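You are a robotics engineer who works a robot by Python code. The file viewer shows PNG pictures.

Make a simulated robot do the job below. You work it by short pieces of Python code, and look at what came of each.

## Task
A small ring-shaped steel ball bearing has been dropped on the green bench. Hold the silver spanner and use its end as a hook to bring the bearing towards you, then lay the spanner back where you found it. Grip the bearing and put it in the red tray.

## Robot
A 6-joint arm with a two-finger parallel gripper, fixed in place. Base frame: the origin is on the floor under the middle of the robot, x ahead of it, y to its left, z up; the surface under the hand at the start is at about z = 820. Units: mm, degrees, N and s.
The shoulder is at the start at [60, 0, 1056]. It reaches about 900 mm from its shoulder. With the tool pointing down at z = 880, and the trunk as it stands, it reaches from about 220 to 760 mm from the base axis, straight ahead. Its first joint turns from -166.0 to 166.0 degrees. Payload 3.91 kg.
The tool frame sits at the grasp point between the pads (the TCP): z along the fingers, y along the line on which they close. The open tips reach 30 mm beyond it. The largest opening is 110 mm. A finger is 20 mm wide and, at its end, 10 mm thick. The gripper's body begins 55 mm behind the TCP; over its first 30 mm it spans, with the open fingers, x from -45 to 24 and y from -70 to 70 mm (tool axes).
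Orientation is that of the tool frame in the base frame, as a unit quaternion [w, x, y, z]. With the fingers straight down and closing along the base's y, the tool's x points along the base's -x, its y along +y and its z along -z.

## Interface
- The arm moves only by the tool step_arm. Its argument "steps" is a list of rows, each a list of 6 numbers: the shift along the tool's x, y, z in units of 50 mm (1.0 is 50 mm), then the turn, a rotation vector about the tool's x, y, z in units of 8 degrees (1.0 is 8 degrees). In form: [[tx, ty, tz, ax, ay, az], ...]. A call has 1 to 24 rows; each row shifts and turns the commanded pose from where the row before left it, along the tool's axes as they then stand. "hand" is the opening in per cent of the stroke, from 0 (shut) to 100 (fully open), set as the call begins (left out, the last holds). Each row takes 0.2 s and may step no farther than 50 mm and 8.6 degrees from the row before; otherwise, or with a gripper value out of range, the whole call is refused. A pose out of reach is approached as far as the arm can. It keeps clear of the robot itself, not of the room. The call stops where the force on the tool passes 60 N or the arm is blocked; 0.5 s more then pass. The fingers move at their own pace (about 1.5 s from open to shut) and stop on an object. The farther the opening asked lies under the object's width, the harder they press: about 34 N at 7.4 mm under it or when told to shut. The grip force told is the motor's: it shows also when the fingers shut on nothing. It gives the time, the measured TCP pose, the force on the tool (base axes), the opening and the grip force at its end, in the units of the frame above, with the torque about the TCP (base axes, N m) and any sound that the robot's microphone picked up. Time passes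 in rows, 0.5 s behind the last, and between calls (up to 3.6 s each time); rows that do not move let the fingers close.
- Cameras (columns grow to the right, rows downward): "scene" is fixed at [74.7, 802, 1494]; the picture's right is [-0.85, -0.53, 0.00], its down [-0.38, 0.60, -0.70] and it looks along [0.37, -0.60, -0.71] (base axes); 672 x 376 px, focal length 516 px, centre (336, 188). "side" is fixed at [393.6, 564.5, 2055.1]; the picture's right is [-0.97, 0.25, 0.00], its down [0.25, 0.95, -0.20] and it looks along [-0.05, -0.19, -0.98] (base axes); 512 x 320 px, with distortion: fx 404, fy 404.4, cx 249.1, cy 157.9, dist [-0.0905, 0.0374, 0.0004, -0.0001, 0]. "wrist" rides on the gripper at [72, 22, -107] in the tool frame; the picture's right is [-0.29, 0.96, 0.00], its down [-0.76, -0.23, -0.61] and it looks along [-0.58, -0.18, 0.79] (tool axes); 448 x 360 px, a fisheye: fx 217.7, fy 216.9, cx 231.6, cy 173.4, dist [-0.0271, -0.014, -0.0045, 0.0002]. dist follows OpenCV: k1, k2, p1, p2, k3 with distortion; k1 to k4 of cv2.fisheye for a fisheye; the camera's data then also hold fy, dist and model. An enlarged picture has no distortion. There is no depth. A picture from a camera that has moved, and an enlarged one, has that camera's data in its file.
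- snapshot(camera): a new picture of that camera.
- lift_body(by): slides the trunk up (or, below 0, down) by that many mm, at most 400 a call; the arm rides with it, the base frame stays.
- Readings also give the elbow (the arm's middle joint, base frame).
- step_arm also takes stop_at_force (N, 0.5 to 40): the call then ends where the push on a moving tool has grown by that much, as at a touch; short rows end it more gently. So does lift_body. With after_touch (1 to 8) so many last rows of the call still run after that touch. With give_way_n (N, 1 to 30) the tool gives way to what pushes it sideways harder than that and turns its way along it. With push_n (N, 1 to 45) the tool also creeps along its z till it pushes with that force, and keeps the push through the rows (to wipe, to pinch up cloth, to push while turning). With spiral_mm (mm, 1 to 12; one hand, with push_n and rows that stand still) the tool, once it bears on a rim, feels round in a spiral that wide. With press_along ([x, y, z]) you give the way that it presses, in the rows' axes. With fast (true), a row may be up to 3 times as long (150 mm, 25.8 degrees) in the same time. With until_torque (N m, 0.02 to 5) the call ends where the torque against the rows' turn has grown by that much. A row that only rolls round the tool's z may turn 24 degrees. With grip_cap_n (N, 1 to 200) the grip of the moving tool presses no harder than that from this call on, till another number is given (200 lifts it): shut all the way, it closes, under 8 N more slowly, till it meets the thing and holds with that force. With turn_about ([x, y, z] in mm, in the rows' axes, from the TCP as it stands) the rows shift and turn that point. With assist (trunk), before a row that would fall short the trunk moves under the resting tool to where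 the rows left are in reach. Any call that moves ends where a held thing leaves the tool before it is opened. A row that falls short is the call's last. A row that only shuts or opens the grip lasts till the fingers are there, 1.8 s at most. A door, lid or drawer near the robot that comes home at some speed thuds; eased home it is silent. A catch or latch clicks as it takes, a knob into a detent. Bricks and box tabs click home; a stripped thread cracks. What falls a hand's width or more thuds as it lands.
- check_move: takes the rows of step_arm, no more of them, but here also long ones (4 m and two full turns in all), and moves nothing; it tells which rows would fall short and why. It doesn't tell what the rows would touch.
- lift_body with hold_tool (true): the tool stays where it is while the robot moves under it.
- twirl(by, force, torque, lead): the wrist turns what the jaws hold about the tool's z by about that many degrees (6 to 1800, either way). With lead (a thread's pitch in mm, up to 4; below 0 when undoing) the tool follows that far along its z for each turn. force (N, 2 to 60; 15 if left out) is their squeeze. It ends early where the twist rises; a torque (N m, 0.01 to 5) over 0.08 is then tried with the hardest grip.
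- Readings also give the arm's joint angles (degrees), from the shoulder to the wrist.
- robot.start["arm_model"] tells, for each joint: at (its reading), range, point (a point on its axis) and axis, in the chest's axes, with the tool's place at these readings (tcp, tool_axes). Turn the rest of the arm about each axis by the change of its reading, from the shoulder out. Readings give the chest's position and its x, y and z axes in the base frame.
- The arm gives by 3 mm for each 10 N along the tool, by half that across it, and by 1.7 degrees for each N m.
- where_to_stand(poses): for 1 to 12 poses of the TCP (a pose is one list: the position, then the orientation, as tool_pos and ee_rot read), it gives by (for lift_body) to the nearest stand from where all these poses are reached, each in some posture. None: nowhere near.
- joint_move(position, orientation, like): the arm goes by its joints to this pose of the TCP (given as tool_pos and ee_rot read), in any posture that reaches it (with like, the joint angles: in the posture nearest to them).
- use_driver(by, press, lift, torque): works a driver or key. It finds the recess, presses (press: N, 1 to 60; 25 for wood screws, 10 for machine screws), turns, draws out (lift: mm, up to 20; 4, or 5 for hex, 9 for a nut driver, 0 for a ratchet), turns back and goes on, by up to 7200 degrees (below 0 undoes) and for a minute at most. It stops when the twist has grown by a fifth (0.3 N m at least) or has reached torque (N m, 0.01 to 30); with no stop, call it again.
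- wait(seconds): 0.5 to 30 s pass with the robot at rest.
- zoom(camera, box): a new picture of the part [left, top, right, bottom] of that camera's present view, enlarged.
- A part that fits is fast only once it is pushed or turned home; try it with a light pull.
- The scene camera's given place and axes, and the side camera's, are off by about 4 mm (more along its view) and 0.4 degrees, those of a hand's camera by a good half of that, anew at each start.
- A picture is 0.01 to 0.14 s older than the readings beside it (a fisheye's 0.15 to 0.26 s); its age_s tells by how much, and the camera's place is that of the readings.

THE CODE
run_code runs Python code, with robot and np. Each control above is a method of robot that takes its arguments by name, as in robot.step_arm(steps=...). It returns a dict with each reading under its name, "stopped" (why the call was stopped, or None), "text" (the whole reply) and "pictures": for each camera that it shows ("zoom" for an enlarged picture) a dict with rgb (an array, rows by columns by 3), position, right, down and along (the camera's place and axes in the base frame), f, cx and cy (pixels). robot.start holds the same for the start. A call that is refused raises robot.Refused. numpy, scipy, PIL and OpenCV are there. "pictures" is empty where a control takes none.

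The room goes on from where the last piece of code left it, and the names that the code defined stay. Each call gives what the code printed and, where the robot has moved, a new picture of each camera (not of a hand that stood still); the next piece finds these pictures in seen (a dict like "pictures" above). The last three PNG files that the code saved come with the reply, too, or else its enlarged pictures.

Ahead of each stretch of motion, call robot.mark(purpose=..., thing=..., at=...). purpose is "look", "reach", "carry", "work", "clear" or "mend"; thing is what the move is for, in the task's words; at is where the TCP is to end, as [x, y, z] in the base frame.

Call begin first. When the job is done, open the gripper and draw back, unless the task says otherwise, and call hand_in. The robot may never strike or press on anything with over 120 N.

Request:
begin()

```text
The code runs in /workdir/runs/start0.
time_s: 0.0
tool_pos: [381.4, 274.7, 1108.1]
ee_rot: [-0.001, 0.0, 1.0, -0.001]
ft_force: [0.4, -0.3, 0.7]
wrist_torque: [-0.01, 0.02, -0.02]
gripper_width: 109.9
gripper_force: 0.1
joint angles: [-40.5, 20.3, 0.0, 80.7, 0.0, 78.9, 40.5]
elbow: [135.2, 63.6, 1408.4]
trunk travel left (down, up): [-496.0, 94.0]
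chest position: [0.3, 1.4, 1055.1]
chest axes: [[1.0, -0.0002, -0.0004], [0.0002, 1.0, -0.001], [0.0004, 0.001, 1.0]]
at 0 s; pictures: scene, wrist, side
```

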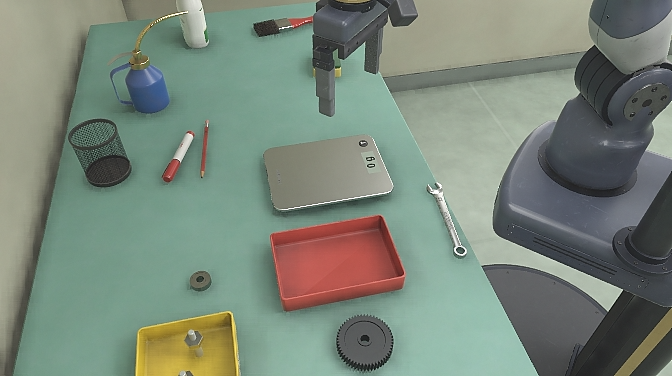

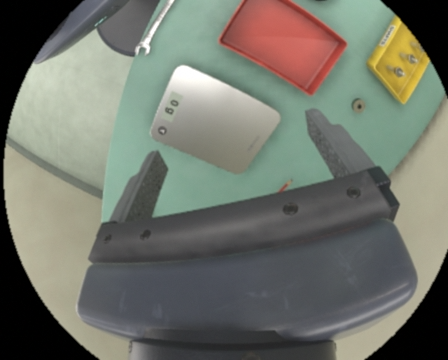

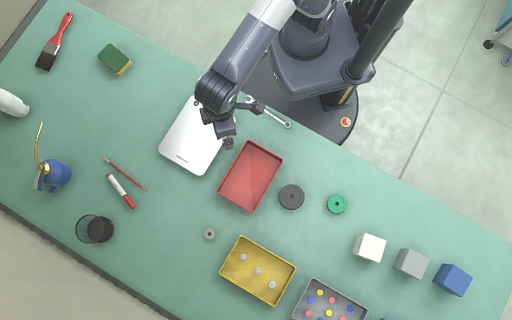

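```python
import cv2, json
from PIL import Image
print(robot.start.keys())
print(robot.start['arm_model'])
for k,p in robot.start['pictures'].items():
    print(k,{a:b for a,b in p.items() if a!='rgb'})
Z={}
Z['sc_sp']=robot.zoom(camera='scene',box=[400,170,500,270])['pictures']['zoom']
Z['sc_b']=robot.zoom(camera='scene',box=[170,250,232,312])['pictures']['zoom']
Z['si_b']=robot.zoom(camera='side',box=[183,208,235,260])['pictures']['zoom']
for k,p in Z.items():
    print(k,p['rgb'].shape,{a:b for a,b in p.items() if a!='rgb'})
```

```text
dict_keys(['stopped', 'text', 'time_s', 'tool_pos', 'ee_rot', 'ft_force', 'wrist_torque', 'gripper_width', 'gripper_force', 'joint angles', 'elbow', 'trunk travel left (down, up)', 'chest position', 'chest axes', 'pictures', 'arm_model'])
{'at': [-40.54, 20.35, 0.0, 80.72, -0.01, 78.92, 40.55], 'range': [[-164.0, 164.0], [-84.0, 118.0], [0.0, 0.0], [2.0, 152.0], [-164.0, 164.0], [-115.0, 115.0], [-172.0, 172.0]], 'point': [[59.7, -0.9, -165.4], [59.6, -1.1, 0.2], [88.4, 23.5, 102.6], [134.3, 62.6, 352.0], [210.1, 127.4, 302.0], [380.6, 273.2, 258.3], [380.6, 273.3, 188.3]], 'axis': [[0.0004, 0.001, -1.0], [-0.6499, 0.76, 0.0005], [0.0, 0.0, 0.0], [-0.6499, 0.76, 0.0005], [0.7459, 0.638, -0.1911], [-0.6499, 0.76, 0.0004], [0.0005, 0.001, -1.0]], 'slides': [False, False, False, False, False, False, False], 'tcp': [380.7, 273.4, 53.3], 'tool_axes': [[-1.0, 0.0001, -0.0005], [0.0001, 1.0, 0.001], [0.0005, 0.001, -1.0]]}
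scene {'position': array([  74.7,  802. , 1494. ]), 'right': array([-0.8481, -0.5298,  0.    ]), 'down': array([-0.3758,  0.6016, -0.7049]), 'along': array([ 0.3735, -0.5978, -0.7093]), 'f': 516.5, 'cx': 336.0, 'cy': 188.0, 'age_s': 0.051}
wrist {'position': array([ 310.9,  297. , 1215.6]), 'right': array([ 2.908e-01,  9.568e-01, -8.000e-04]), 'down': array([ 0.7597, -0.2304,  0.608 ]), 'along': array([ 0.5816, -0.1774, -0.7939]), 'f': 217.7, 'cx': 231.6, 'cy': 173.4, 'fy': 216.9, 'dist': array([-0.0271, -0.014 , -0.0045,  0.0002]), 'model': 'fisheye', 'age_s': 0.226}
side {'position': array([ 393.6,  564.5, 2055.1]), 'right': array([-0.9671,  0.2544,  0.    ]), 'down': array([ 0.2495,  0.9484, -0.1957]), 'along': array([-0.0498, -0.1892, -0.9807]), 'f': 404.0, 'cx': 249.1, 'cy': 157.9, 'fy': 404.4, 'dist': array([-0.0905,  0.0374,  0.0004, -0.0001,  0.    ]), 'model': 'radial', 'age_s': 0.039}
sc_sp (376, 672, 3) {'position': array([  74.7,  802. , 1494. ]), 'right': array([-0.8481, -0.5298,  0.    ]), 'down': array([-0.3758,  0.6016, -0.7049]), 'along': array([ 0.3735, -0.5978, -0.7093]), 'f': 1942.1, 'cx': -92.6, 'cy': 67.7, 'age_s': 0.051}
sc_b (376, 672, 3) {'position': array([  74.7,  802. , 1494. ]), 'right': array([-0.8481, -0.5298,  0.    ]), 'down': array([-0.3758,  0.6016, -0.7049]), 'along': array([ 0.3735, -0.5978, -0.7093]), 'f': 3132.5, 'cx': 1154.7, 'cy': -376.0, 'age_s': 0.051}
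si_b (320, 512, 3) {'position': array([ 393.6,  564.5, 2055.1]), 'right': array([-0.9671,  0.2544,  0.    ]), 'down': array([ 0.2495,  0.9484, -0.1957]), 'along': array([-0.0498, -0.1892, -0.9807]), 'f': 2455.0, 'cx': 501.3, 'cy': -304.8, 'age_s': 0.039}
at 0 s; pictures: 002_zoom.png, 003_zoom.png, 004_zoom.png
```

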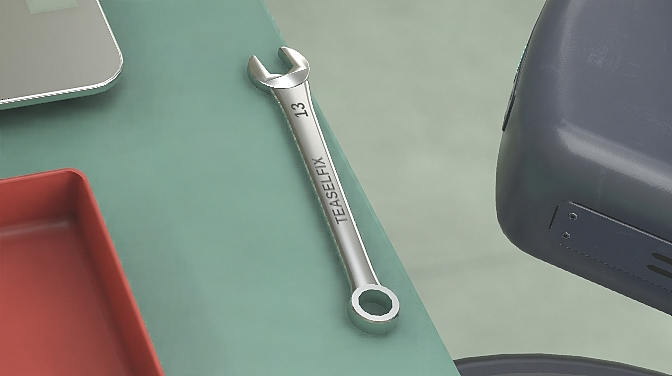

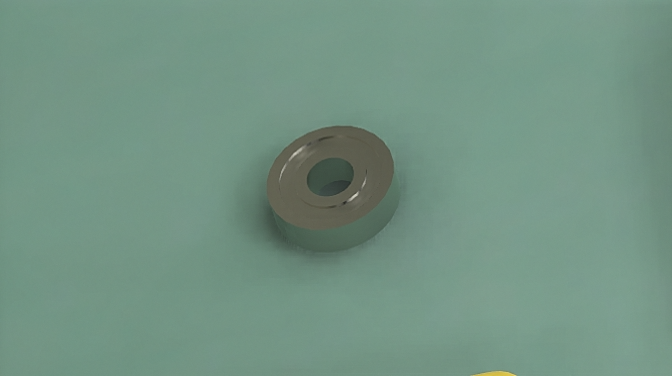

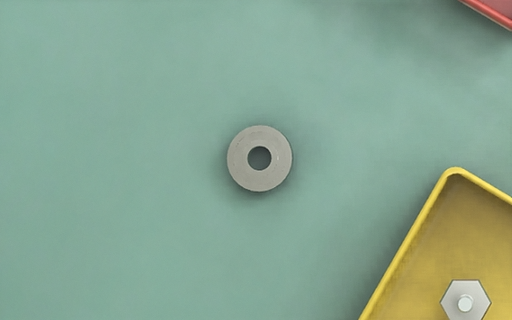

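```python
Z['si_sp']=robot.zoom(camera='side',box=[235,85,305,140])['pictures']['zoom']
Z['si_all']=robot.zoom(camera='side',box=[140,80,340,290])['pictures']['zoom']
Z['wr_sp']=robot.zoom(camera='wrist',box=[115,0,195,70])['pictures']['zoom']
def ray(p,u,v):
    f=p['f']; fy=p.get('fy',f)
    if 'dist' in p and p.get('model') in('fisheye','radial'):
        K=np.array([[f,0,p['cx']],[0,fy,p['cy']],[0,0,1.]])
        pt=np.array([[[u,v]]],float)
        if p['model']=='fisheye': x,y=cv2.fisheye.undistortPoints(pt,K,np.array(p['dist']))[0,0]
        else: x,y=cv2.undistortPoints(pt,K,np.array(p['dist']))[0,0]
    else:
        x,y=(u-p['cx'])/f,(v-p['cy'])/fy
    d=x*np.array(p['right'])+y*np.array(p['down'])+np.array(p['along'])
    return np.array(p['position'],float),d/np.linalg.norm(d)
def onz(p,u,v,z):
    o,d=ray(p,u,v); return o+d*(z-o[2])/d[2]
def tri(*rs):
    A=np.zeros((3,3));b=np.zeros(3)
    for o,d in rs:
        M=np.eye(3)-np.outer(d,d);A+=M;b+=M@o
    x=np.linalg.solve(A,b)
    return x,[np.linalg.norm(np.cross(x-o,d)) for o,d in rs]
np.set_printoptions(precision=2,suppress=True)
print(tri(ray(Z['sc_b'],330,177),ray(Z['si_b'],259,158)))
print(tri(ray(Z['sc_b'],330,177),ray(Z['si_b'],259,158),ray(robot.start['pictures']['wrist'],360,104.5)))
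```

```text
(array([504.67, 519.45, 820.42]), [np.float64(2.3927666007429322), np.float64(2.392766600743036)])
(array([502.05, 521.18, 824.82]), [np.float64(2.4016991854015273), np.float64(3.611129553881418), np.float64(2.5576872333889122)])
at 0 s; pictures: 005_zoom.png, 006_zoom.png, 007_zoom.png
```

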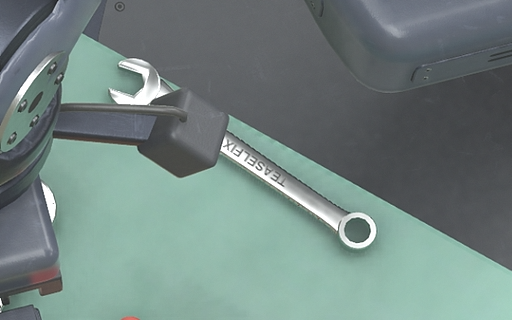

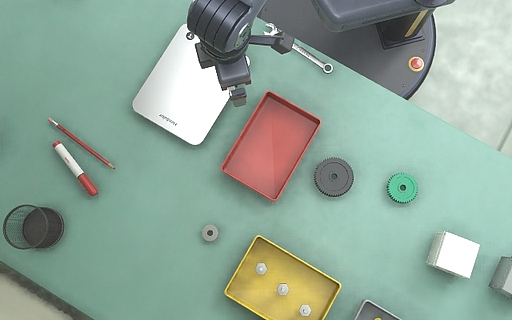

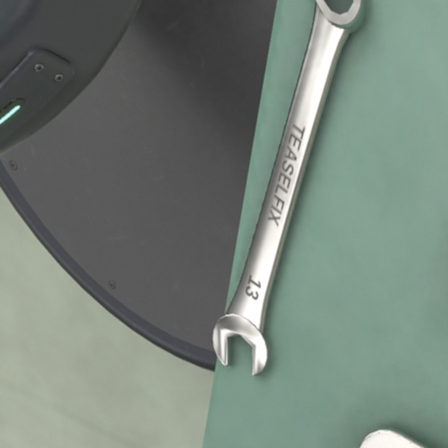

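```python
S=robot.start['pictures']
print('ring',tri(ray(Z['sc_sp'],375,302),ray(Z['si_sp'],357.5,230.5)))
print('jaw a',tri(ray(Z['sc_sp'],253,56),ray(Z['si_sp'],109,91)),tri(ray(Z['sc_sp'],253,56),ray(Z['si_sp'],109,91),ray(Z['wr_sp'],255,375)))
print('jaw b',tri(ray(Z['sc_sp'],281,47),ray(Z['si_sp'],119,64)),tri(ray(Z['sc_sp'],281,47),ray(Z['si_sp'],119,64),ray(Z['wr_sp'],223,365)))
def proj(p,X):
    X=np.asarray(X,float)
    d=X-np.array(p['position'])
    x=d@np.array(p['right']);y=d@np.array(p['down']);z=d@np.array(p['along'])
    f=p['f'];fy=p.get('fy',f)
    if p.get('model')=='fisheye' and 'dist' in p:
        r=np.hypot(x,y);th=np.arctan2(r,z);k=p['dist']
        td=th*(1+k[0]*th**2+k[1]*th**4+k[2]*th**6+k[3]*th**8)
        a,b=x/r*td,y/r*td
    else:
        a,b=x/z,y/z
        if p.get('model')=='radial' and 'dist' in p:
            k1,k2,p1,p2,k3=p['dist'];r2=a*a+b*b;s=1+k1*r2+k2*r2**2+k3*r2**3
            a,b=a*s+2*p1*a*b+p2*(r2+2*a*a),b*s+p1*(r2+2*b*b)+2*p2*a*b
    return np.stack([f*a+p['cx'],fy*b+p['cy']],-1)
def ortho(p,x0,x1,y0,y1,z,s=1.5,grid=50):
    xs=np.arange(x0,x1,1/s);ys=np.arange(y1,y0,-1/s)
    X,Y=np.meshgrid(xs,ys)
    uv=proj(p,np.stack([X,Y,np.full_like(X,z)],-1)).astype(np.float32)
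    im=cv2.remap(np.ascontiguousarray(p['rgb']),uv[...,0]-.5,uv[...,1]-.5,cv2.INTER_CUBIC)
    ov=im.copy()
    for x in range(int(np.ceil(x0/grid)*grid),int(x1),grid):
        c=int((x-x0)*s);cv2.line(ov,(c,0),(c,im.shape[0]),(0,0,255),1);cv2.putText(im,str(x),(c+2,12),0,.4,(0,0,0),1);cv2.putText(ov,str(x),(c+2,12),0,.4,(0,0,0),1)
    for y in range(int(np.ceil(y0/grid)*grid),int(y1),grid):
        r=int((y1-y)*s);cv2.line(ov,(0,r),(im.shape[1],r),(0,0,255),1);cv2.putText(im,str(y),(2,r-2),0,.4,(0,0,0),1);cv2.putText(ov,str(y),(2,r-2),0,.4,(0,0,0),1)
    return cv2.addWeighted(im,.7,ov,.3,0)
Image.fromarray(ortho(Z['si_all'],150,750,100,750,820)).save('o1.png')
Image.fromarray(ortho(S['scene'],150,750,100,750,820)).save('o2.png')
```

```text
ring (array([182.42, 251.55, 821.29]), [np.float64(3.4278048643092), np.float64(3.427804864309055)])
jaw a (array([293.26, 137.71, 817.83]), [np.float64(3.901015698906786), np.float64(3.901015698906802)]) (array([292.91, 136.45, 817.31]), [np.float64(3.102511311484048), np.float64(4.751536402583576), np.float64(1.785935187123444)])
jaw b (array([284.08, 123.89, 817.39]), [np.float64(3.5940288700723775), np.float64(3.594028870072336)]) (array([283.56, 122.11, 816.92]), [np.float64(2.4158336528511284), np.float64(4.904667486824912), np.float64(2.7464942322687627)])
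at 0 s; pictures: o1.png, o2.png
```

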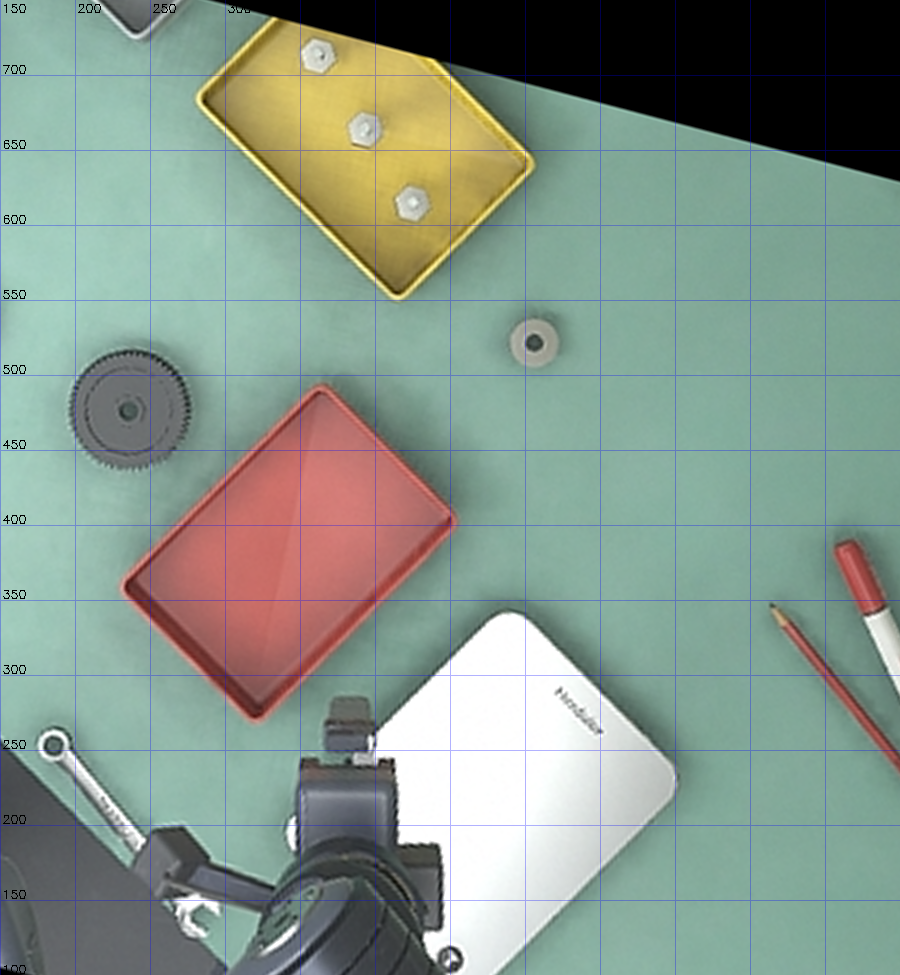

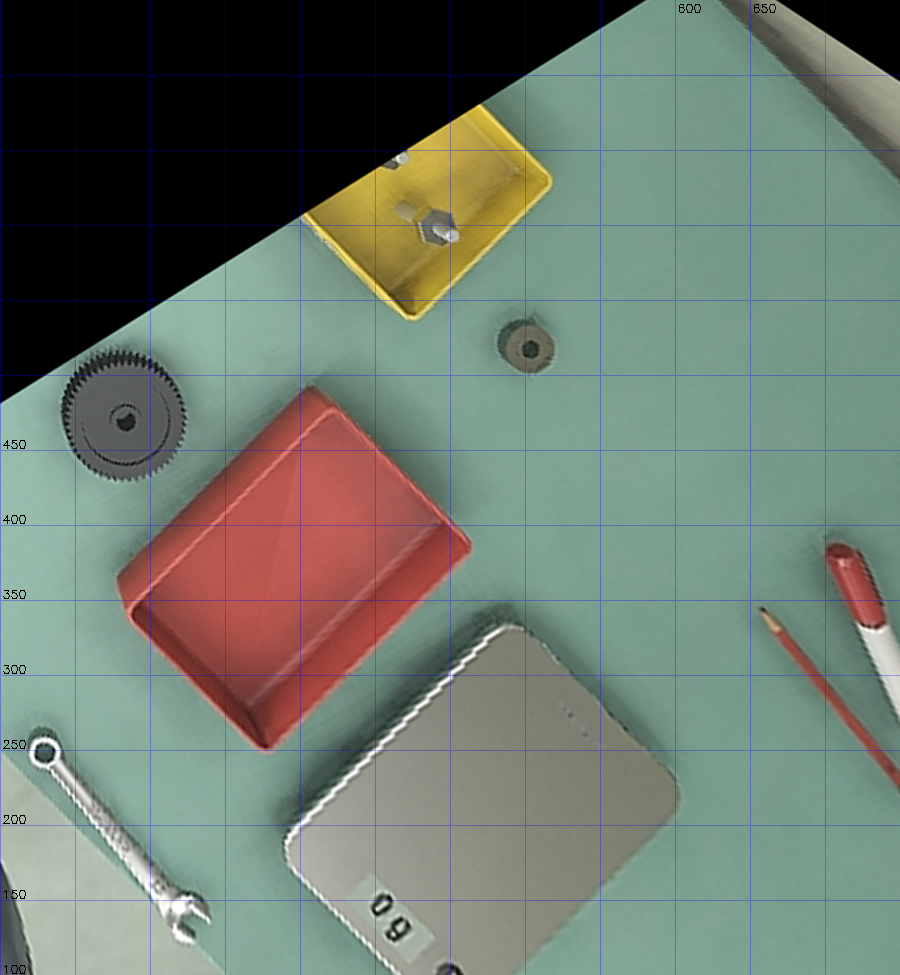

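```python
Z['sc_f']=robot.zoom(camera='scene',box=[290,20,410,125])['pictures']['zoom']
Z['sc_jaw']=robot.zoom(camera='scene',box=[405,172,468,222])['pictures']['zoom']
Z['sc_ring']=robot.zoom(camera='scene',box=[425,215,488,265])['pictures']['zoom']
```

```text
at 0 s; pictures: 008_zoom.png, 009_zoom.png, 010_zoom.png
```

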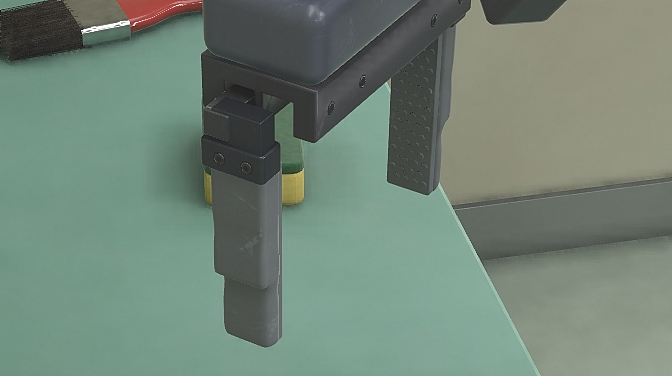

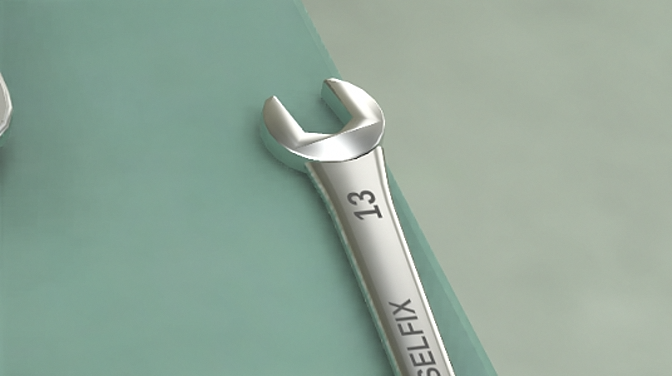

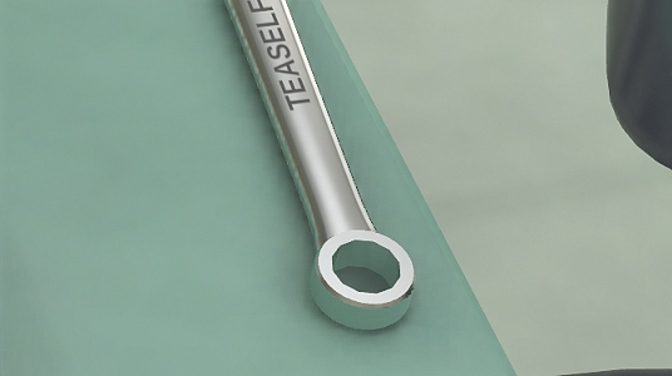

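```python
Z['wr_tray']=robot.zoom(camera='wrist',box=[210,0,380,130])['pictures']['zoom']
Z['wr_b']=robot.zoom(camera='wrist',box=[335,50,425,130])['pictures']['zoom']
Z['wr_f']=robot.zoom(camera='wrist',box=[110,90,380,230])['pictures']['zoom']
```

```text
at 0 s; pictures: 011_zoom.png, 012_zoom.png, 013_zoom.png
```

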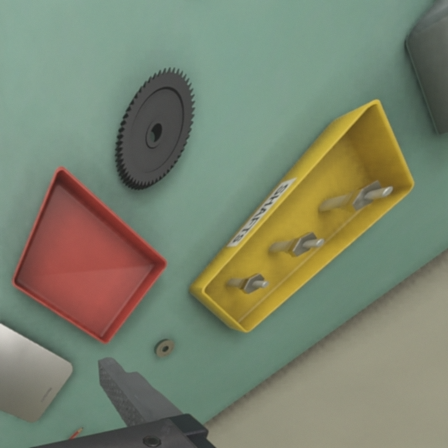

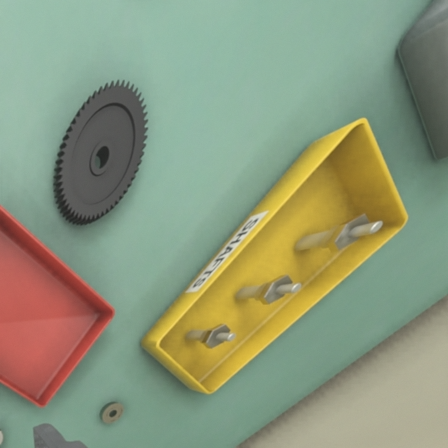

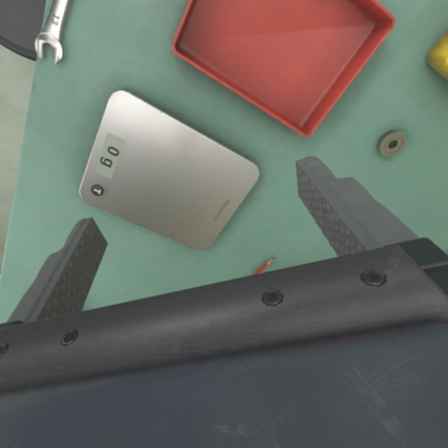

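```python
Z['sc_tray']=robot.zoom(camera='scene',box=[255,205,420,320])['pictures']['zoom']
Z['si_tray']=robot.zoom(camera='side',box=[205,132,310,218])['pictures']['zoom']
Z['si_f']=robot.zoom(camera='side',box=[195,100,255,155])['pictures']['zoom']
```

```text
at 0 s; pictures: 014_zoom.png, 015_zoom.png, 016_zoom.png
```

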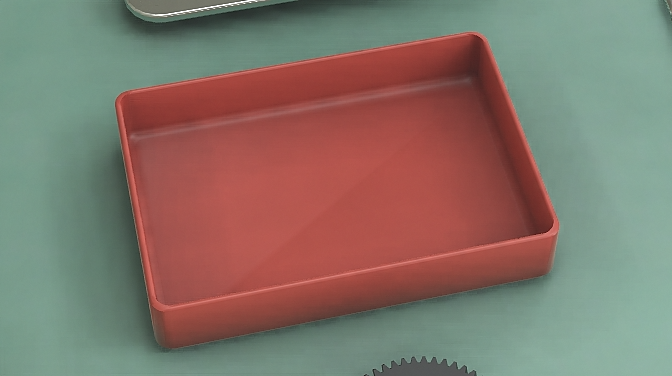

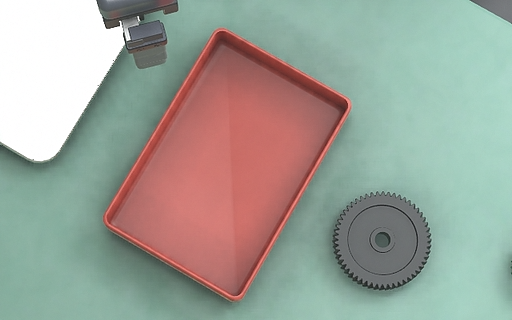

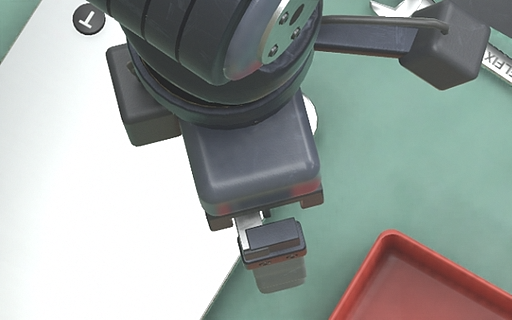

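```python
from scipy.spatial.transform import Rotation as Rot, Slerp
from scipy.optimize import least_squares
def Rq(q): return Rot.from_quat([q[1],q[2],q[3],q[0]]).as_matrix()
def qR(R):
    q=Rot.from_matrix(R).as_quat(); return [float(q[3]),float(q[0]),float(q[1]),float(q[2])]
P0=np.array(robot.start['tool_pos']);R0=Rq(robot.start['ee_rot'])
def fbox(P,R,w):
    L=[]
    for s in(1,-1):
        c=[[x,s*(w/2+t),z] for z in(30,10) for x,t in((-10,0),(10,0),(10,10),(-10,10))]
        c=np.array(c)@R.T+P
        for i in range(4): L+= [(c[i],c[(i+1)%4]),(c[i],c[i+4])]
    return L
def draw(p,L,name,s=2,pts=()):
    im=cv2.resize(np.ascontiguousarray(p['rgb']),None,fx=s,fy=s,interpolation=cv2.INTER_CUBIC)
    for a,b in L:
        a=proj(p,a)*s;b=proj(p,b)*s
        cv2.line(im,tuple(int(v) for v in a),tuple(int(v) for v in b),(255,255,0),1,cv2.LINE_AA)
    for a in pts:
        a=proj(p,a)*s; cv2.circle(im,tuple(int(v) for v in a),2,(255,0,255),-1)
    Image.fromarray(im).save(name)
for k in('sc_f','wr_f','si_f'): draw(Z[k],fbox(P0,R0,110),k+'.png')
print({a:b for a,b in Z['wr_f'].items() if a!='rgb'})
```

```text
{'position': array([ 310.9,  297. , 1215.6]), 'right': array([ 0.29,  0.96, -0.  ]), 'down': array([ 0.76, -0.23,  0.61]), 'along': array([ 0.58, -0.18, -0.79]), 'f': 283.5, 'cx': 192.4, 'cy': 249.1, 'age_s': 0.226}
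at 0 s; pictures: sc_f.png, wr_f.png, si_f.png
```

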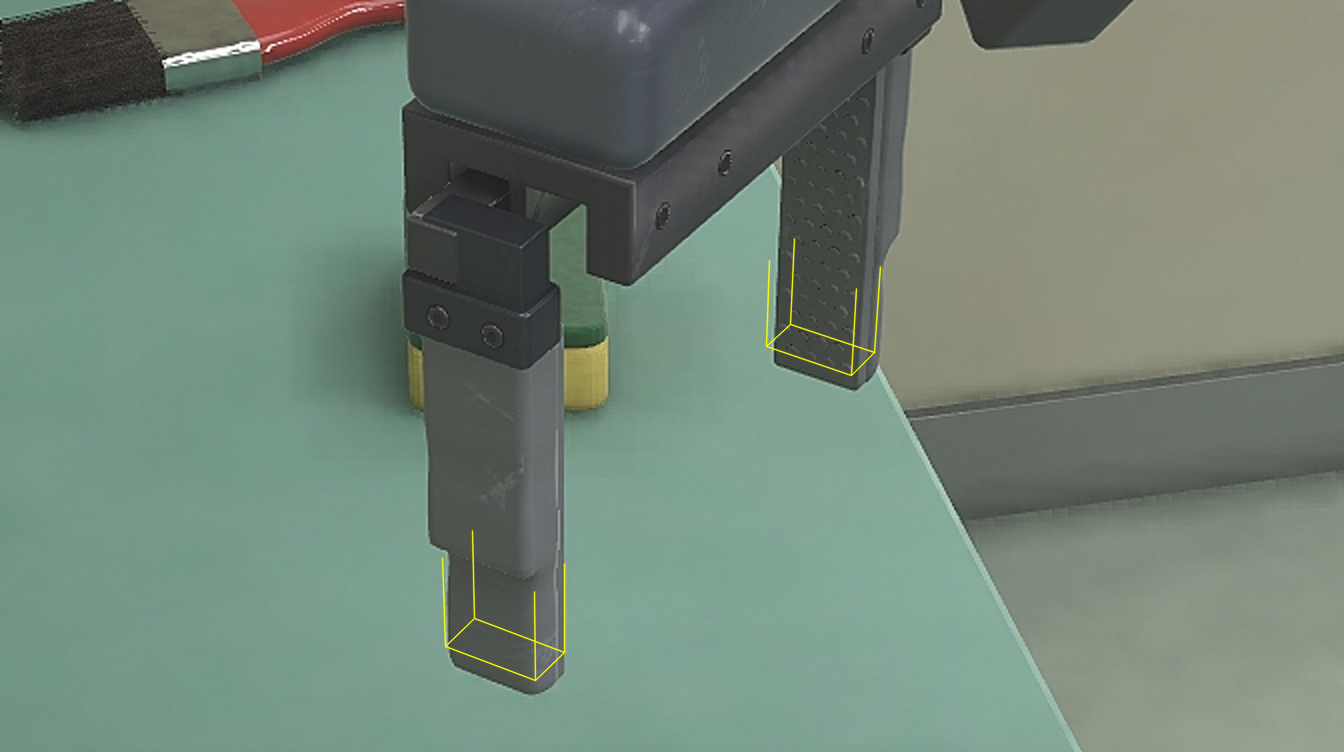

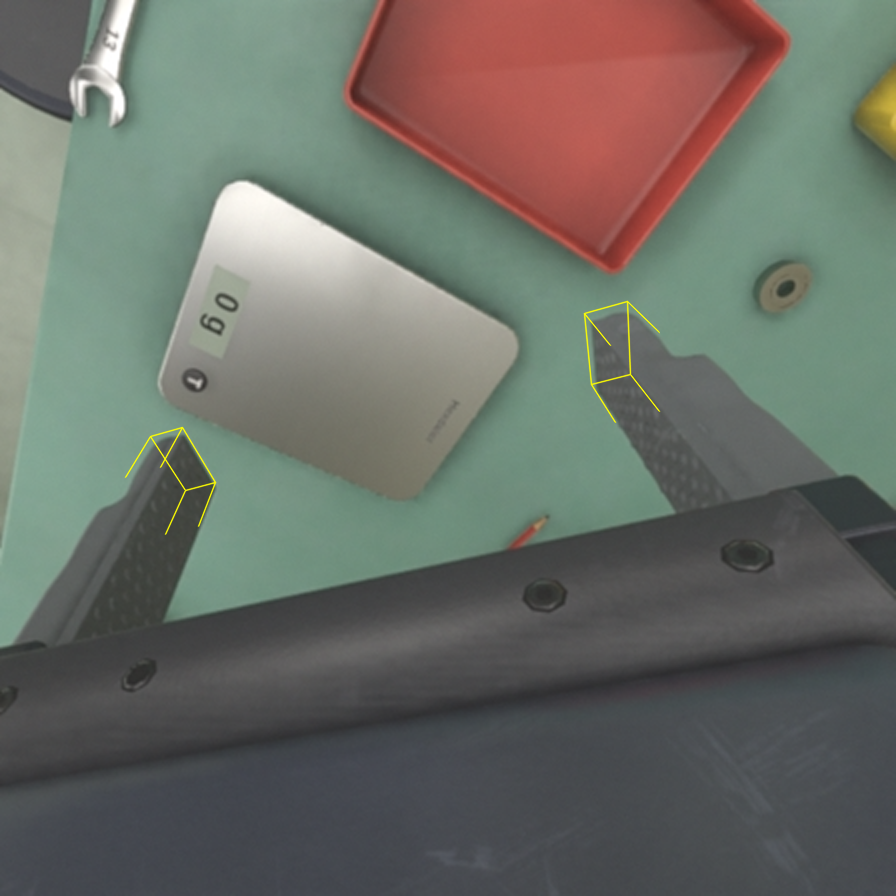

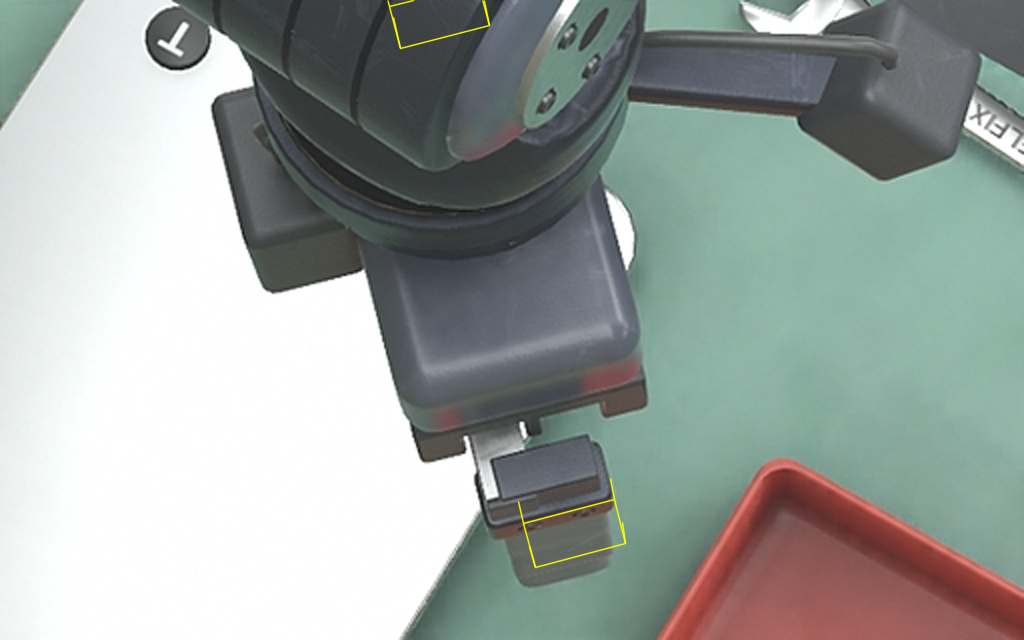

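```python
for k in Z:
    Z[k]['cam']={'sc':'scene','si':'side','wr':'wrist'}[k[:2]]; Z[k]['P']=P0; Z[k]['R']=R0
CI={'scene':0,'side':1,'wrist':2}
def corr(p,c,cam=None):
    cam=cam or p['cam']; d=c[6*CI[cam]:6*CI[cam]+6]
    A=np.stack([p['right'],p['down'],p['along']],1)
    A2=A@Rot.from_rotvec(np.radians(d[3:])).as_matrix()
    q=dict(p); q['position']=np.array(p['position'])+A@d[:3]; q['right'],q['down'],q['along']=A2.T
    return q
obs={
 'bear':[('sc_b',330,177),('si_b',259.3,158.3),('wr_f',392.8,144)],
 'ring':[('sc_ring',366,267),('si_sp',357.5,230.5)],
 'jawa':[('sc_jaw',273,97),('si_sp',109,91),('wr_sp',254,375)],
 'jawb':[('sc_jaw',329,79),('si_sp',119,64),('wr_sp',224,365)],
 'tA':[('sc_tray',120,95),('si_tray',106,220),('wr_f',306,134)],
 'tB':[('sc_tray',481,35),('si_tray',219,30),('wr_f',175,49)],
 'tC':[('sc_tray',555,232),('si_tray',350,102)],
 'tD':[('sc_tray',158,306),('si_tray',237,299),('wr_f',393,20)],
 'T':[('si_f',89,19),('wr_f',97.3,190)],
}
known=[('sc_f',[0,65,30],247,340.5),('sc_f',[0,-55,30],407.5,189.5),('si_f',[0,65,30],283.5,290),
 ('wr_f',[10,60,30],305,157.2),('wr_f',[-10,55,30],298,194),('wr_f',[10,-60,30],84,218.2),('wr_f',[-10,-55,30],108,243.5)]
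def BA(verbose=True):
    names=list(obs)
    X0=np.array([tri(*[ray(Z[k],u,v) for k,u,v in obs[n]])[0] for n in names])
    def mm(p,X,u,v):
        d=(X-p['position'])@p['along']; return (proj(p,X)-[u,v])*d/p['f']
    def res(x):
        c=x[:18];X=x[18:].reshape(-1,3);r=[]
        C={k:corr(Z[k],c) for k in Z}
        for n,Xi in zip(names,X):
            for k,u,v in obs[n]: r+=list(mm(C[k],Xi,u,v)/(1.0 if n[0]=='t' else .5))
        for k,t,u,v in known: r+=list(mm(C[k],Z[k]['P']+Z[k]['R']@np.array(t,float),u,v)/.6)
        r+=list(c/np.array([3,3,5,.3,.3,.3]*2+[1.7,1.7,3,.18,.18,.18]))
        return np.array(r)
    s=least_squares(res,np.r_[np.zeros(18),X0.ravel()])
    cov=np.linalg.inv(s.jac.T@s.jac);sd=np.sqrt(np.diag(cov))[18:].reshape(-1,3)
    X=dict(zip(names,s.x[18:].reshape(-1,3)))
    if verbose:
        print('cost',2*s.cost,len(s.fun)-len(s.x),'max',np.abs(s.fun).max());print(s.x[:18].reshape(3,6))
        for n,e in zip(names,sd): print(n,X[n],e)
    return s.x[:18],X
cc,X=BA()
C=lambda k:corr(Z[k],cc)
# bearing size
p=C('si_b');print('bearing d',np.linalg.norm(onz(p,227,158,X['bear'][2])-onz(p,292,158,X['bear'][2])))
def circ(c,r,z,n=48):
    t=np.linspace(0,2*np.pi,n+1);q=np.stack([c[0]+r*np.cos(t),c[1]+r*np.sin(t),np.full_like(t,z)],1);return list(zip(q[:-1],q[1:]))
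b=X['bear'];draw(C('sc_b'),circ(b,16,b[2])+circ(b,16,b[2]-10)+circ(b,6,b[2]),'a.png')
b=X['ring'];draw(C('sc_ring'),circ(b,10.5,b[2])+circ(b,10.5,b[2]-8),'b.png')
Image.fromarray(ortho(C('sc_sp'),160,320,100,280,X['ring'][2]-2,s=5,grid=20)).save('c.png')
```

```text
cost 19.599865153777905 35 max 1.4722726620914106
[[ 0.69 -1.42  2.56  0.18 -0.1  -0.2 ]
 [ 0.03 -2.   -0.4   0.17  0.17  0.11]
 [-0.45 -1.38  0.7  -0.02 -0.07 -0.03]]
bear [500.98 517.06 828.26] [1.1  0.98 1.94]
ring [181.45 250.93 829.87] [0.93 1.28 2.35]
jawa [291.5  137.81 826.72] [0.71 1.44 2.43]
jawb [282.36 124.08 826.39] [0.73 1.52 2.46]
tA [446.52 401.17 852.63] [1.02 0.86 2.13]
tB [317.46 273.7  854.98] [0.78 1.05 2.4 ]
tC [229.92 359.1  852.22] [1.03 1.42 2.95]
tD [359.75 489.36 853.09] [0.9  0.98 2.  ]
T [443.59 111.24 836.92] [1.03 1.56 2.98]
bearing d 31.92732446950095
at 0 s; pictures: a.png, b.png, c.png
```

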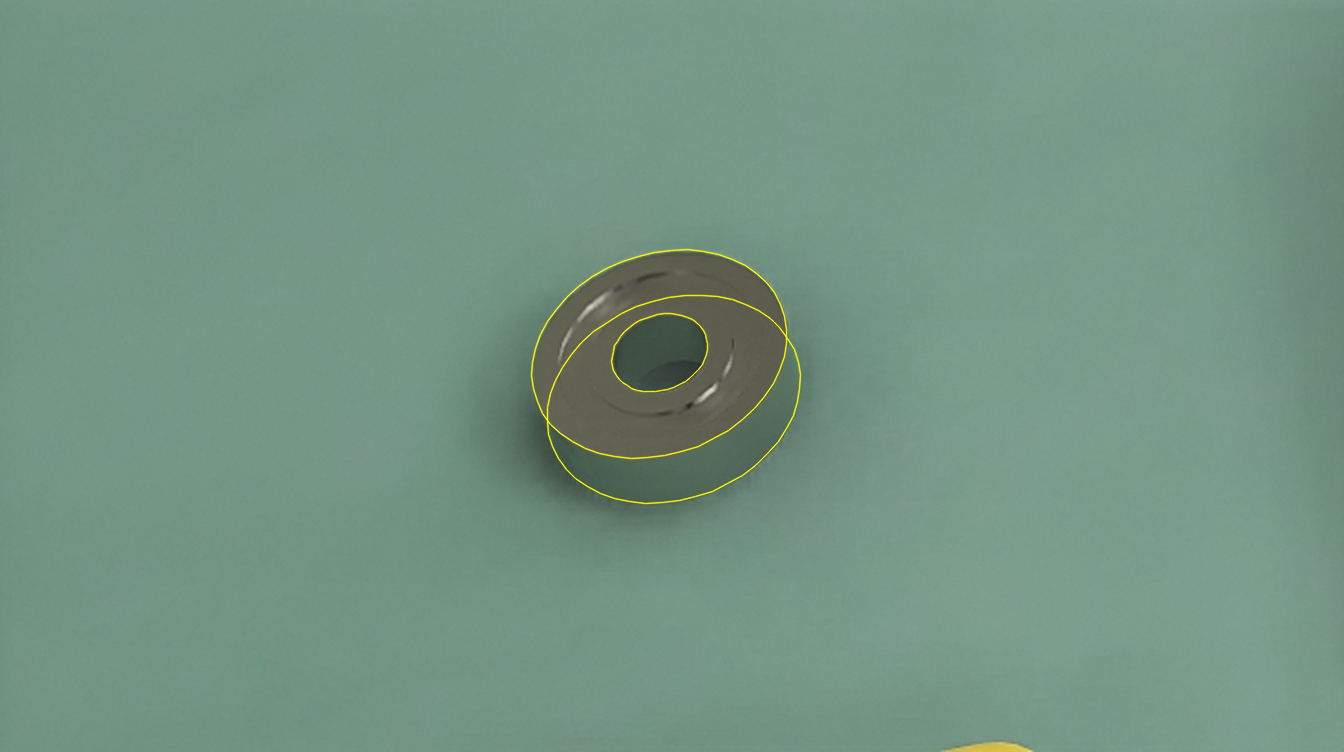

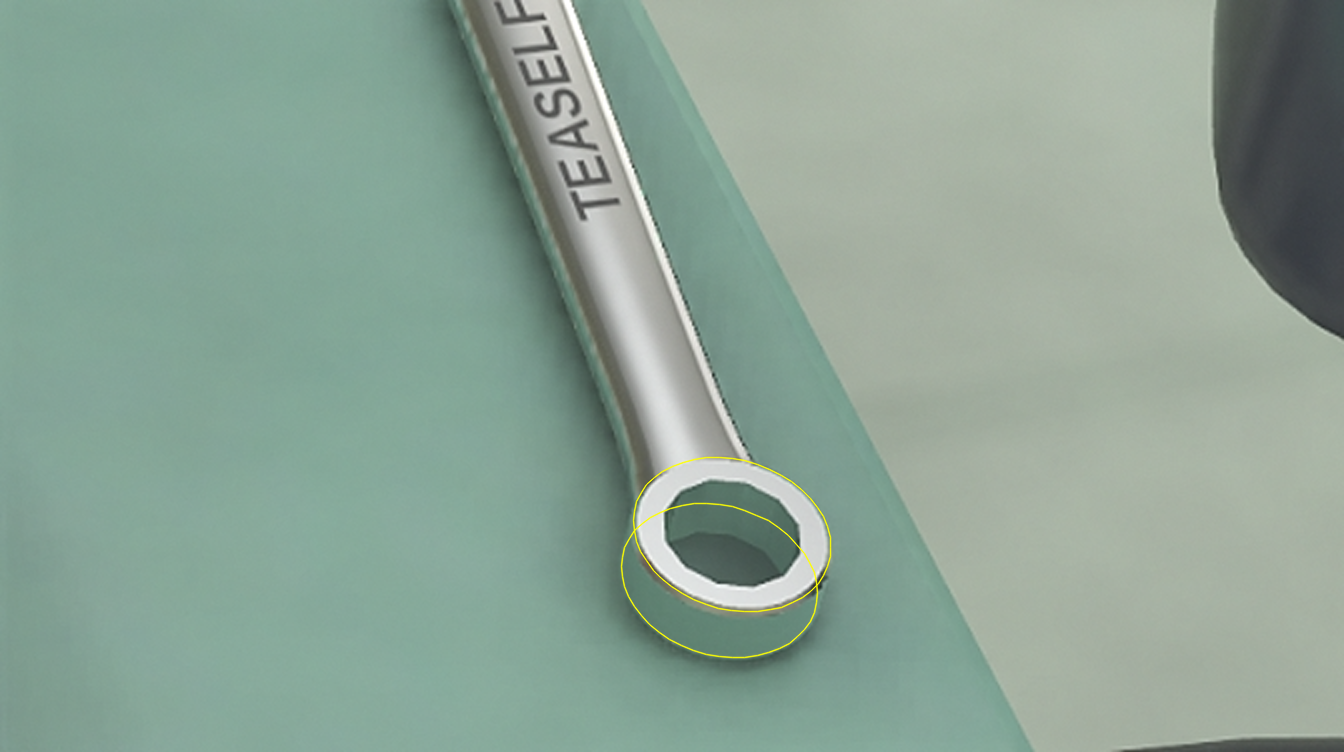

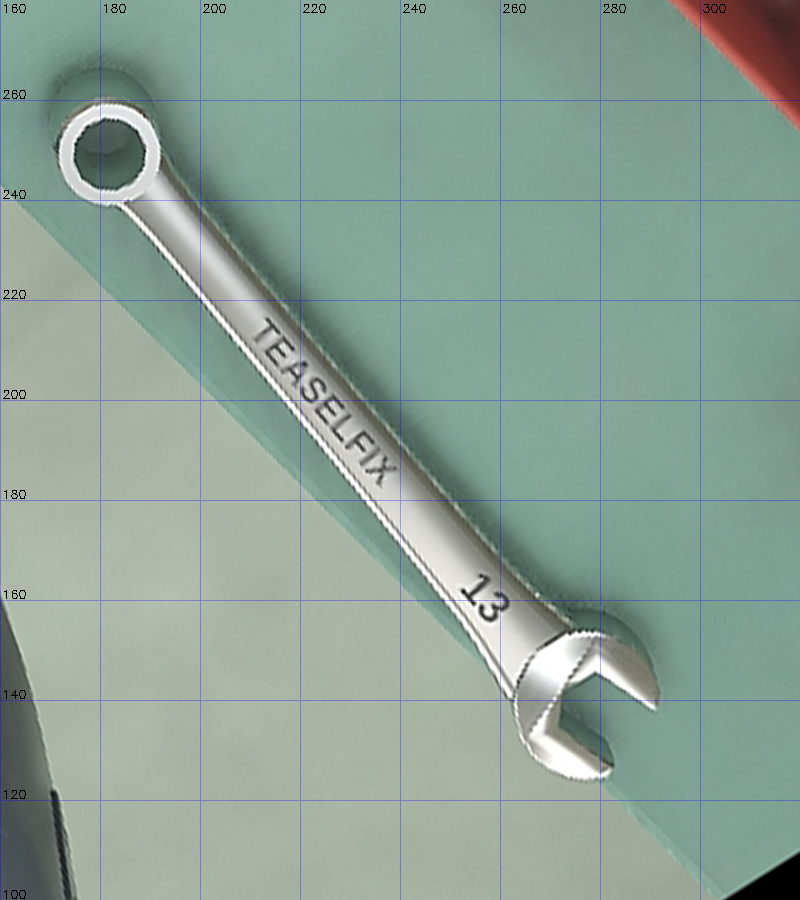

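```python
from scipy.interpolate import CubicSpline, PchipInterpolator
def Rtool(az,tilt):
    # tool -x points to azimuth az; fingers lean towards az by tilt
    a=np.array([np.cos(np.radians(az)),np.sin(np.radians(az)),0]);t=np.radians(tilt);dn=np.array([0,0,-1.])
    z=a*np.sin(t)+dn*np.cos(t);x=-a*np.cos(t)+dn*np.sin(t)
    return np.stack([x,np.cross(z,x),z],1)
def rows_from(P,R,poses):
    rows=[]
    for p,r in poses:
        t=R.T@(p-P);w=np.degrees(Rot.from_matrix(R.T@r).as_rotvec())
        assert np.linalg.norm(t)<=49.9 and np.linalg.norm(w)<=8.55,(np.linalg.norm(t),np.linalg.norm(w))
        rows.append([float(v) for v in np.r_[t/50,w/8]]);P,R=p,r
    return rows
def ease(n,ramp=.3):
    t=np.linspace(0,1,1001);v=np.minimum(1,np.minimum(t,1-t)/ramp);s=np.cumsum(v);s=(s-s[0])/(s[-1]-s[0])
    return np.interp(np.arange(1,n+1)/n,t,s)
def bez(ctrl,s):
    c=[np.array(p,float) for p in ctrl]
    while len(c)>1: c=[a*(1-s)+b*s for a,b in zip(c[:-1],c[1:])]
    return c[0]
def slerp(Ra,Rb,s): return Ra@Rot.from_rotvec(Rot.from_matrix(Ra.T@Rb).as_rotvec()*s).as_matrix()
def show(r):
    print({k:r[k] for k in('stopped','time_s','tool_pos','ee_rot','ft_force','wrist_torque','gripper_width','gripper_force','joint angles')})
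ZB=820.5
ring=X['ring'][:2].copy();head=np.array([277.4,139.8]);ax=(head-ring)/np.linalg.norm(head-ring);AZ=np.degrees(np.arctan2(ax[1],ax[0]))
print(AZ,np.linalg.norm(head-ring))
G=np.r_[ring+ax*66,ZB]; K=np.array([10,0,30.])   # low corner of the finger tips
Rg=Rtool(AZ,40);Pg=G-Rg@K;Ppre=Pg+[0,0,24]
print(Pg,Rg)
poses=[(bez([P0,(P0+Ppre)/2+[-30,-15,30],Ppre+[0,0,70],Ppre],s),slerp(R0,Rg,min(1,s/.95))) for s in ease(13)]
rows=rows_from(P0,R0,poses)
print(robot.check_move(steps=rows+rows_from(Ppre,Rg,[(Pg,Rg)]))['text'])
b=X['bear'];ub=b[:2]/np.linalg.norm(b[:2]);print(np.linalg.norm(b[:2]),np.degrees(np.arctan2(ub[1],ub[0])))
Rh=Rtool(46,-5);Ph=np.r_[b[:2]+ub*(32-65),887]-Rh@K
print(robot.where_to_stand(poses=[list(map(float,Pg))+qR(Rg),list(map(float,Ph))+qR(Rh)])['text'])
for k in('scene','side'): S[k]['cam']=k
print('chest corner',tri(ray(corr(S['scene'],cc),495,229),ray(corr(S['side'],cc),291,100)))
print('tray far edge',X['tA'][:2]@ub,X['tD'][:2]@ub)
```

```text
-49.19210740480672 146.81550314966384
[216.99 209.77 849.91] [[-0.5   0.76  0.42]
 [ 0.58  0.65 -0.49]
 [-0.64 -0.   -0.77]]
would fall short: row 10, 11, 12, 14 (row 10: the arm would meet the robot's body; short by 15.0 mm and 4.0 degrees; the last pose is in reach with the trunk moved by -100.0 mm; with assist the robot looks for a place from which the rows are in reach)
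719.9522350243844 45.90497644206762
by: None
chest corner (array([149.23, 175.69, 829.21]), [np.float64(1.1363326108976537), np.float64(1.1363326108976786)])
tray far edge 598.8273441602474 601.7869824963086
at 0 s; pictures: scene, wrist, side
```

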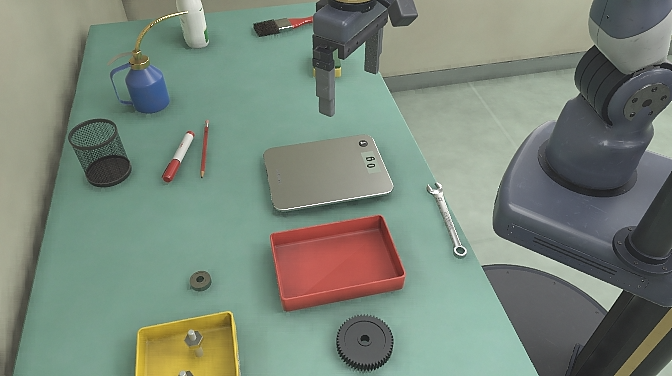

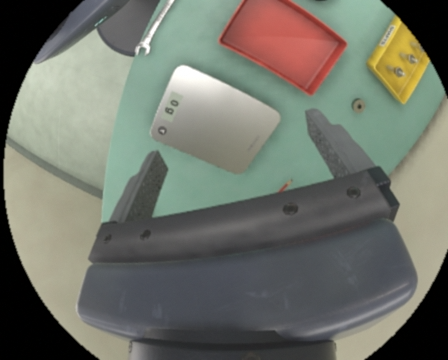

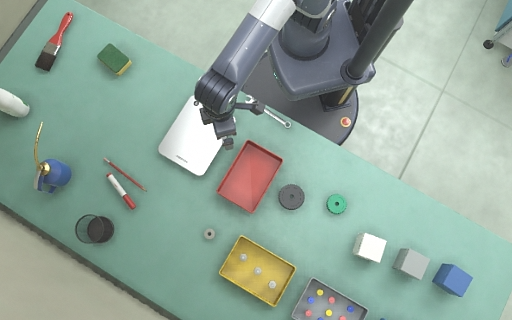

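```python
def longrows(P,R,poses):
    rows=[]
    for p,r in poses:
        rows.append([float(v) for v in np.r_[R.T@(p-P)/50,np.degrees(Rot.from_matrix(R.T@r).as_rotvec())/8]]);P,R=p,r
    return rows
def grip_pose(az,tilt,d):
    R=Rtool(az,tilt);k=np.array([10*np.sign(tilt),0,30.]);return np.r_[ring+ax*d,ZB]-R@k,R
for az in(AZ,AZ+180):
    for tilt in(40,30,20,0,-20,-30,-40):
        P,R=grip_pose(az,tilt,72)
        t=robot.check_move(steps=longrows(P0,R0,[(P+[40,40,120],R),(P+[0,0,30],R),(P,R)]))['text']
        print(round(az),tilt,t[:190],'|',robot.where_to_stand(poses=[list(map(float,P))+qR(R)])['text'])
for tilt in(-5,0,5,10):
    for rr in (670,690,710):
        R=Rtool(46,tilt);P=np.r_[ub*rr,887]-R@K
        print(tilt,rr,robot.check_move(steps=longrows(P0,R0,[(P,R)]))['text'][:150],robot.where_to_stand(poses=[list(map(float,P))+qR(R)])['text'])
```

```text
-49 40 would fall short: row 2, 3 (row 2: the arm would meet the robot's body; short by 31.0 mm and 0.0 degrees; the last pose is in reach with the trunk moved by -100.0 mm; with assist the robot l | by: -100.0
-49 30 would fall short: row 2, 3 (row 2: the arm would meet the robot's body; short by 28.0 mm and 0.0 degrees; the last pose is in reach with the trunk moved by -100.0 mm; with assist the robot l | by: -100.0
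-49 20 would fall short: row 2, 3 (row 2: the arm would meet the robot's body; short by 25.0 mm and 0.0 degrees; the last pose is in reach with the trunk moved by -100.0 mm; with assist the robot l | by: -100.0
-49 0 would fall short: row 2, 3 (row 2: the arm would meet the robot's body; short by 33.0 mm and 0.0 degrees; the last pose is in reach with the trunk moved by -100.0 mm; with assist the robot l | by: -100.0
-49 -20 would fall short: row 2, 3 (row 2: the arm would meet the robot's body; short by 39.0 mm and 0.0 degrees; the last pose is in reach with the trunk moved by -100.0 mm; with assist the robot l | by: -100.0
-49 -30 would fall short: row 2, 3 (row 2: the arm would meet the robot's body; short by 37.0 mm and 0.0 degrees; the last pose is in reach with the trunk moved by -100.0 mm; with assist the robot l | by: -100.0
-49 -40 would fall short: row 2, 3 (row 2: the arm would meet the robot's body; short by 34.0 mm and 0.0 degrees; the last pose is in reach with the trunk moved by -100.0 mm; with assist the robot l | by: -100.0
131 40 would fall short: row 2, 3 (row 2: the arm would meet the robot's body; short by 35.0 mm and 0.0 degrees; the last pose is in reach with the trunk moved by -100.0 mm; with assist the robot l | by: -100.0
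131 30 would fall short: row 2, 3 (row 2: the arm would meet the robot's body; short by 36.0 mm and 0.0 degrees; the last pose is in reach with the trunk moved by -100.0 mm; with assist the robot l | by: -100.0
131 20 would fall short: row 2, 3 (row 2: the arm would meet the robot's body; short by 38.0 mm and 0.0 degrees; the last pose is in reach with the trunk moved by -100.0 mm; with assist the robot l | by: -100.0
131 0 would fall short: row 2, 3 (row 2: the arm would meet the robot's body; short by 36.0 mm and 0.0 degrees; the last pose is in reach with the trunk moved by -100.0 mm; with assist the robot l | by: -100.0
131 -20 would fall short: row 2, 3 (row 2: the arm would meet the robot's body; short by 27.0 mm and 0.0 degrees; the last pose is in reach with the trunk moved by -100.0 mm; with assist the robot l | by: -100.0
131 -30 would fall short: row 2, 3 (row 2: the arm would meet the robot's body; short by 30.0 mm and 0.0 degrees; the last pose is in reach with the trunk moved by -100.0 mm; with assist the robot l | by: -100.0
131 -40 would fall short: row 2, 3 (row 2: the arm would meet the robot's body; short by 32.0 mm and 0.0 degrees; the last pose is in reach with the trunk moved by -100.0 mm; with assist the robot l | by: -100.0
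-5 670 every row is in reach by: 0.0
-5 690 every row is in reach by: None
-5 710 every row is in reach by: None
0 670 every row is in reach by: 0.0
0 690 every row is in reach by: 0.0
0 710 every row is in reach by: None
5 670 every row is in reach by: 0.0
5 690 every row is in reach by: 0.0
5 710 every row is in reach by: 0.0
10 670 every row is in reach by: 0.0
10 690 every row is in reach by: 0.0
10 710 every row is in reach by: 0.0
at 0 s; pictures: scene, wrist, side
```

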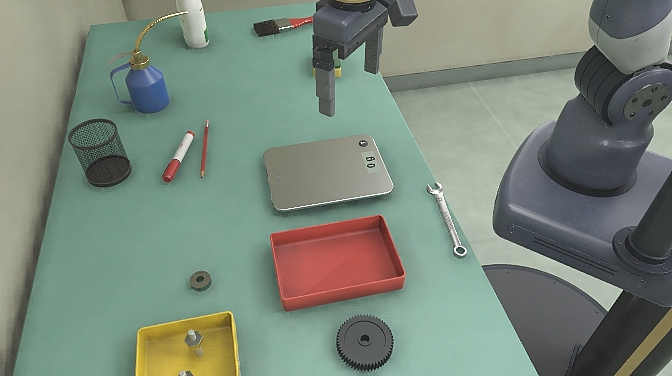

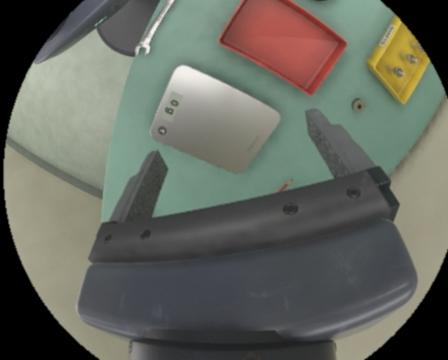

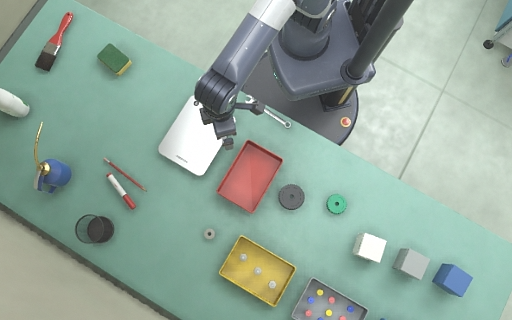

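```python
pl=lambda P,R:list(map(float,P))+qR(R)
Pg,Rg=grip_pose(AZ,44,62)
for tilt in(-3,0,3,6):
    for rr in (670,682,690):
        R=Rtool(46,tilt);P=np.r_[ub*rr,888]-R@K
        W=P-R[:,2]*205
        print(tilt,rr,round(np.linalg.norm(W-[60,0,956])),robot.where_to_stand(poses=[pl(Pg,Rg),pl(Pg+[0,0,60],Rg),pl(P,R)])['text'])
c=robot.zoom(camera='side',box=[240,20,380,125])['pictures']['zoom'];c['cam']='side'
Image.fromarray(np.hstack([ortho(corr(c,cc),0,320,0,320,z,s=1.5) for z in(820,880)])).save('a.png')
```

```text
-3 670 673 by: None
-3 682 684 by: None
-3 690 692 by: None
0 670 661 by: -100.0
0 682 673 by: None
0 690 680 by: None
3 670 649 by: -100.0
3 682 661 by: -100.0
3 690 669 by: None
6 670 637 by: -100.0
6 682 649 by: -100.0
6 690 657 by: -100.0
at 0 s; pictures: scene, wrist, side, a.png
```

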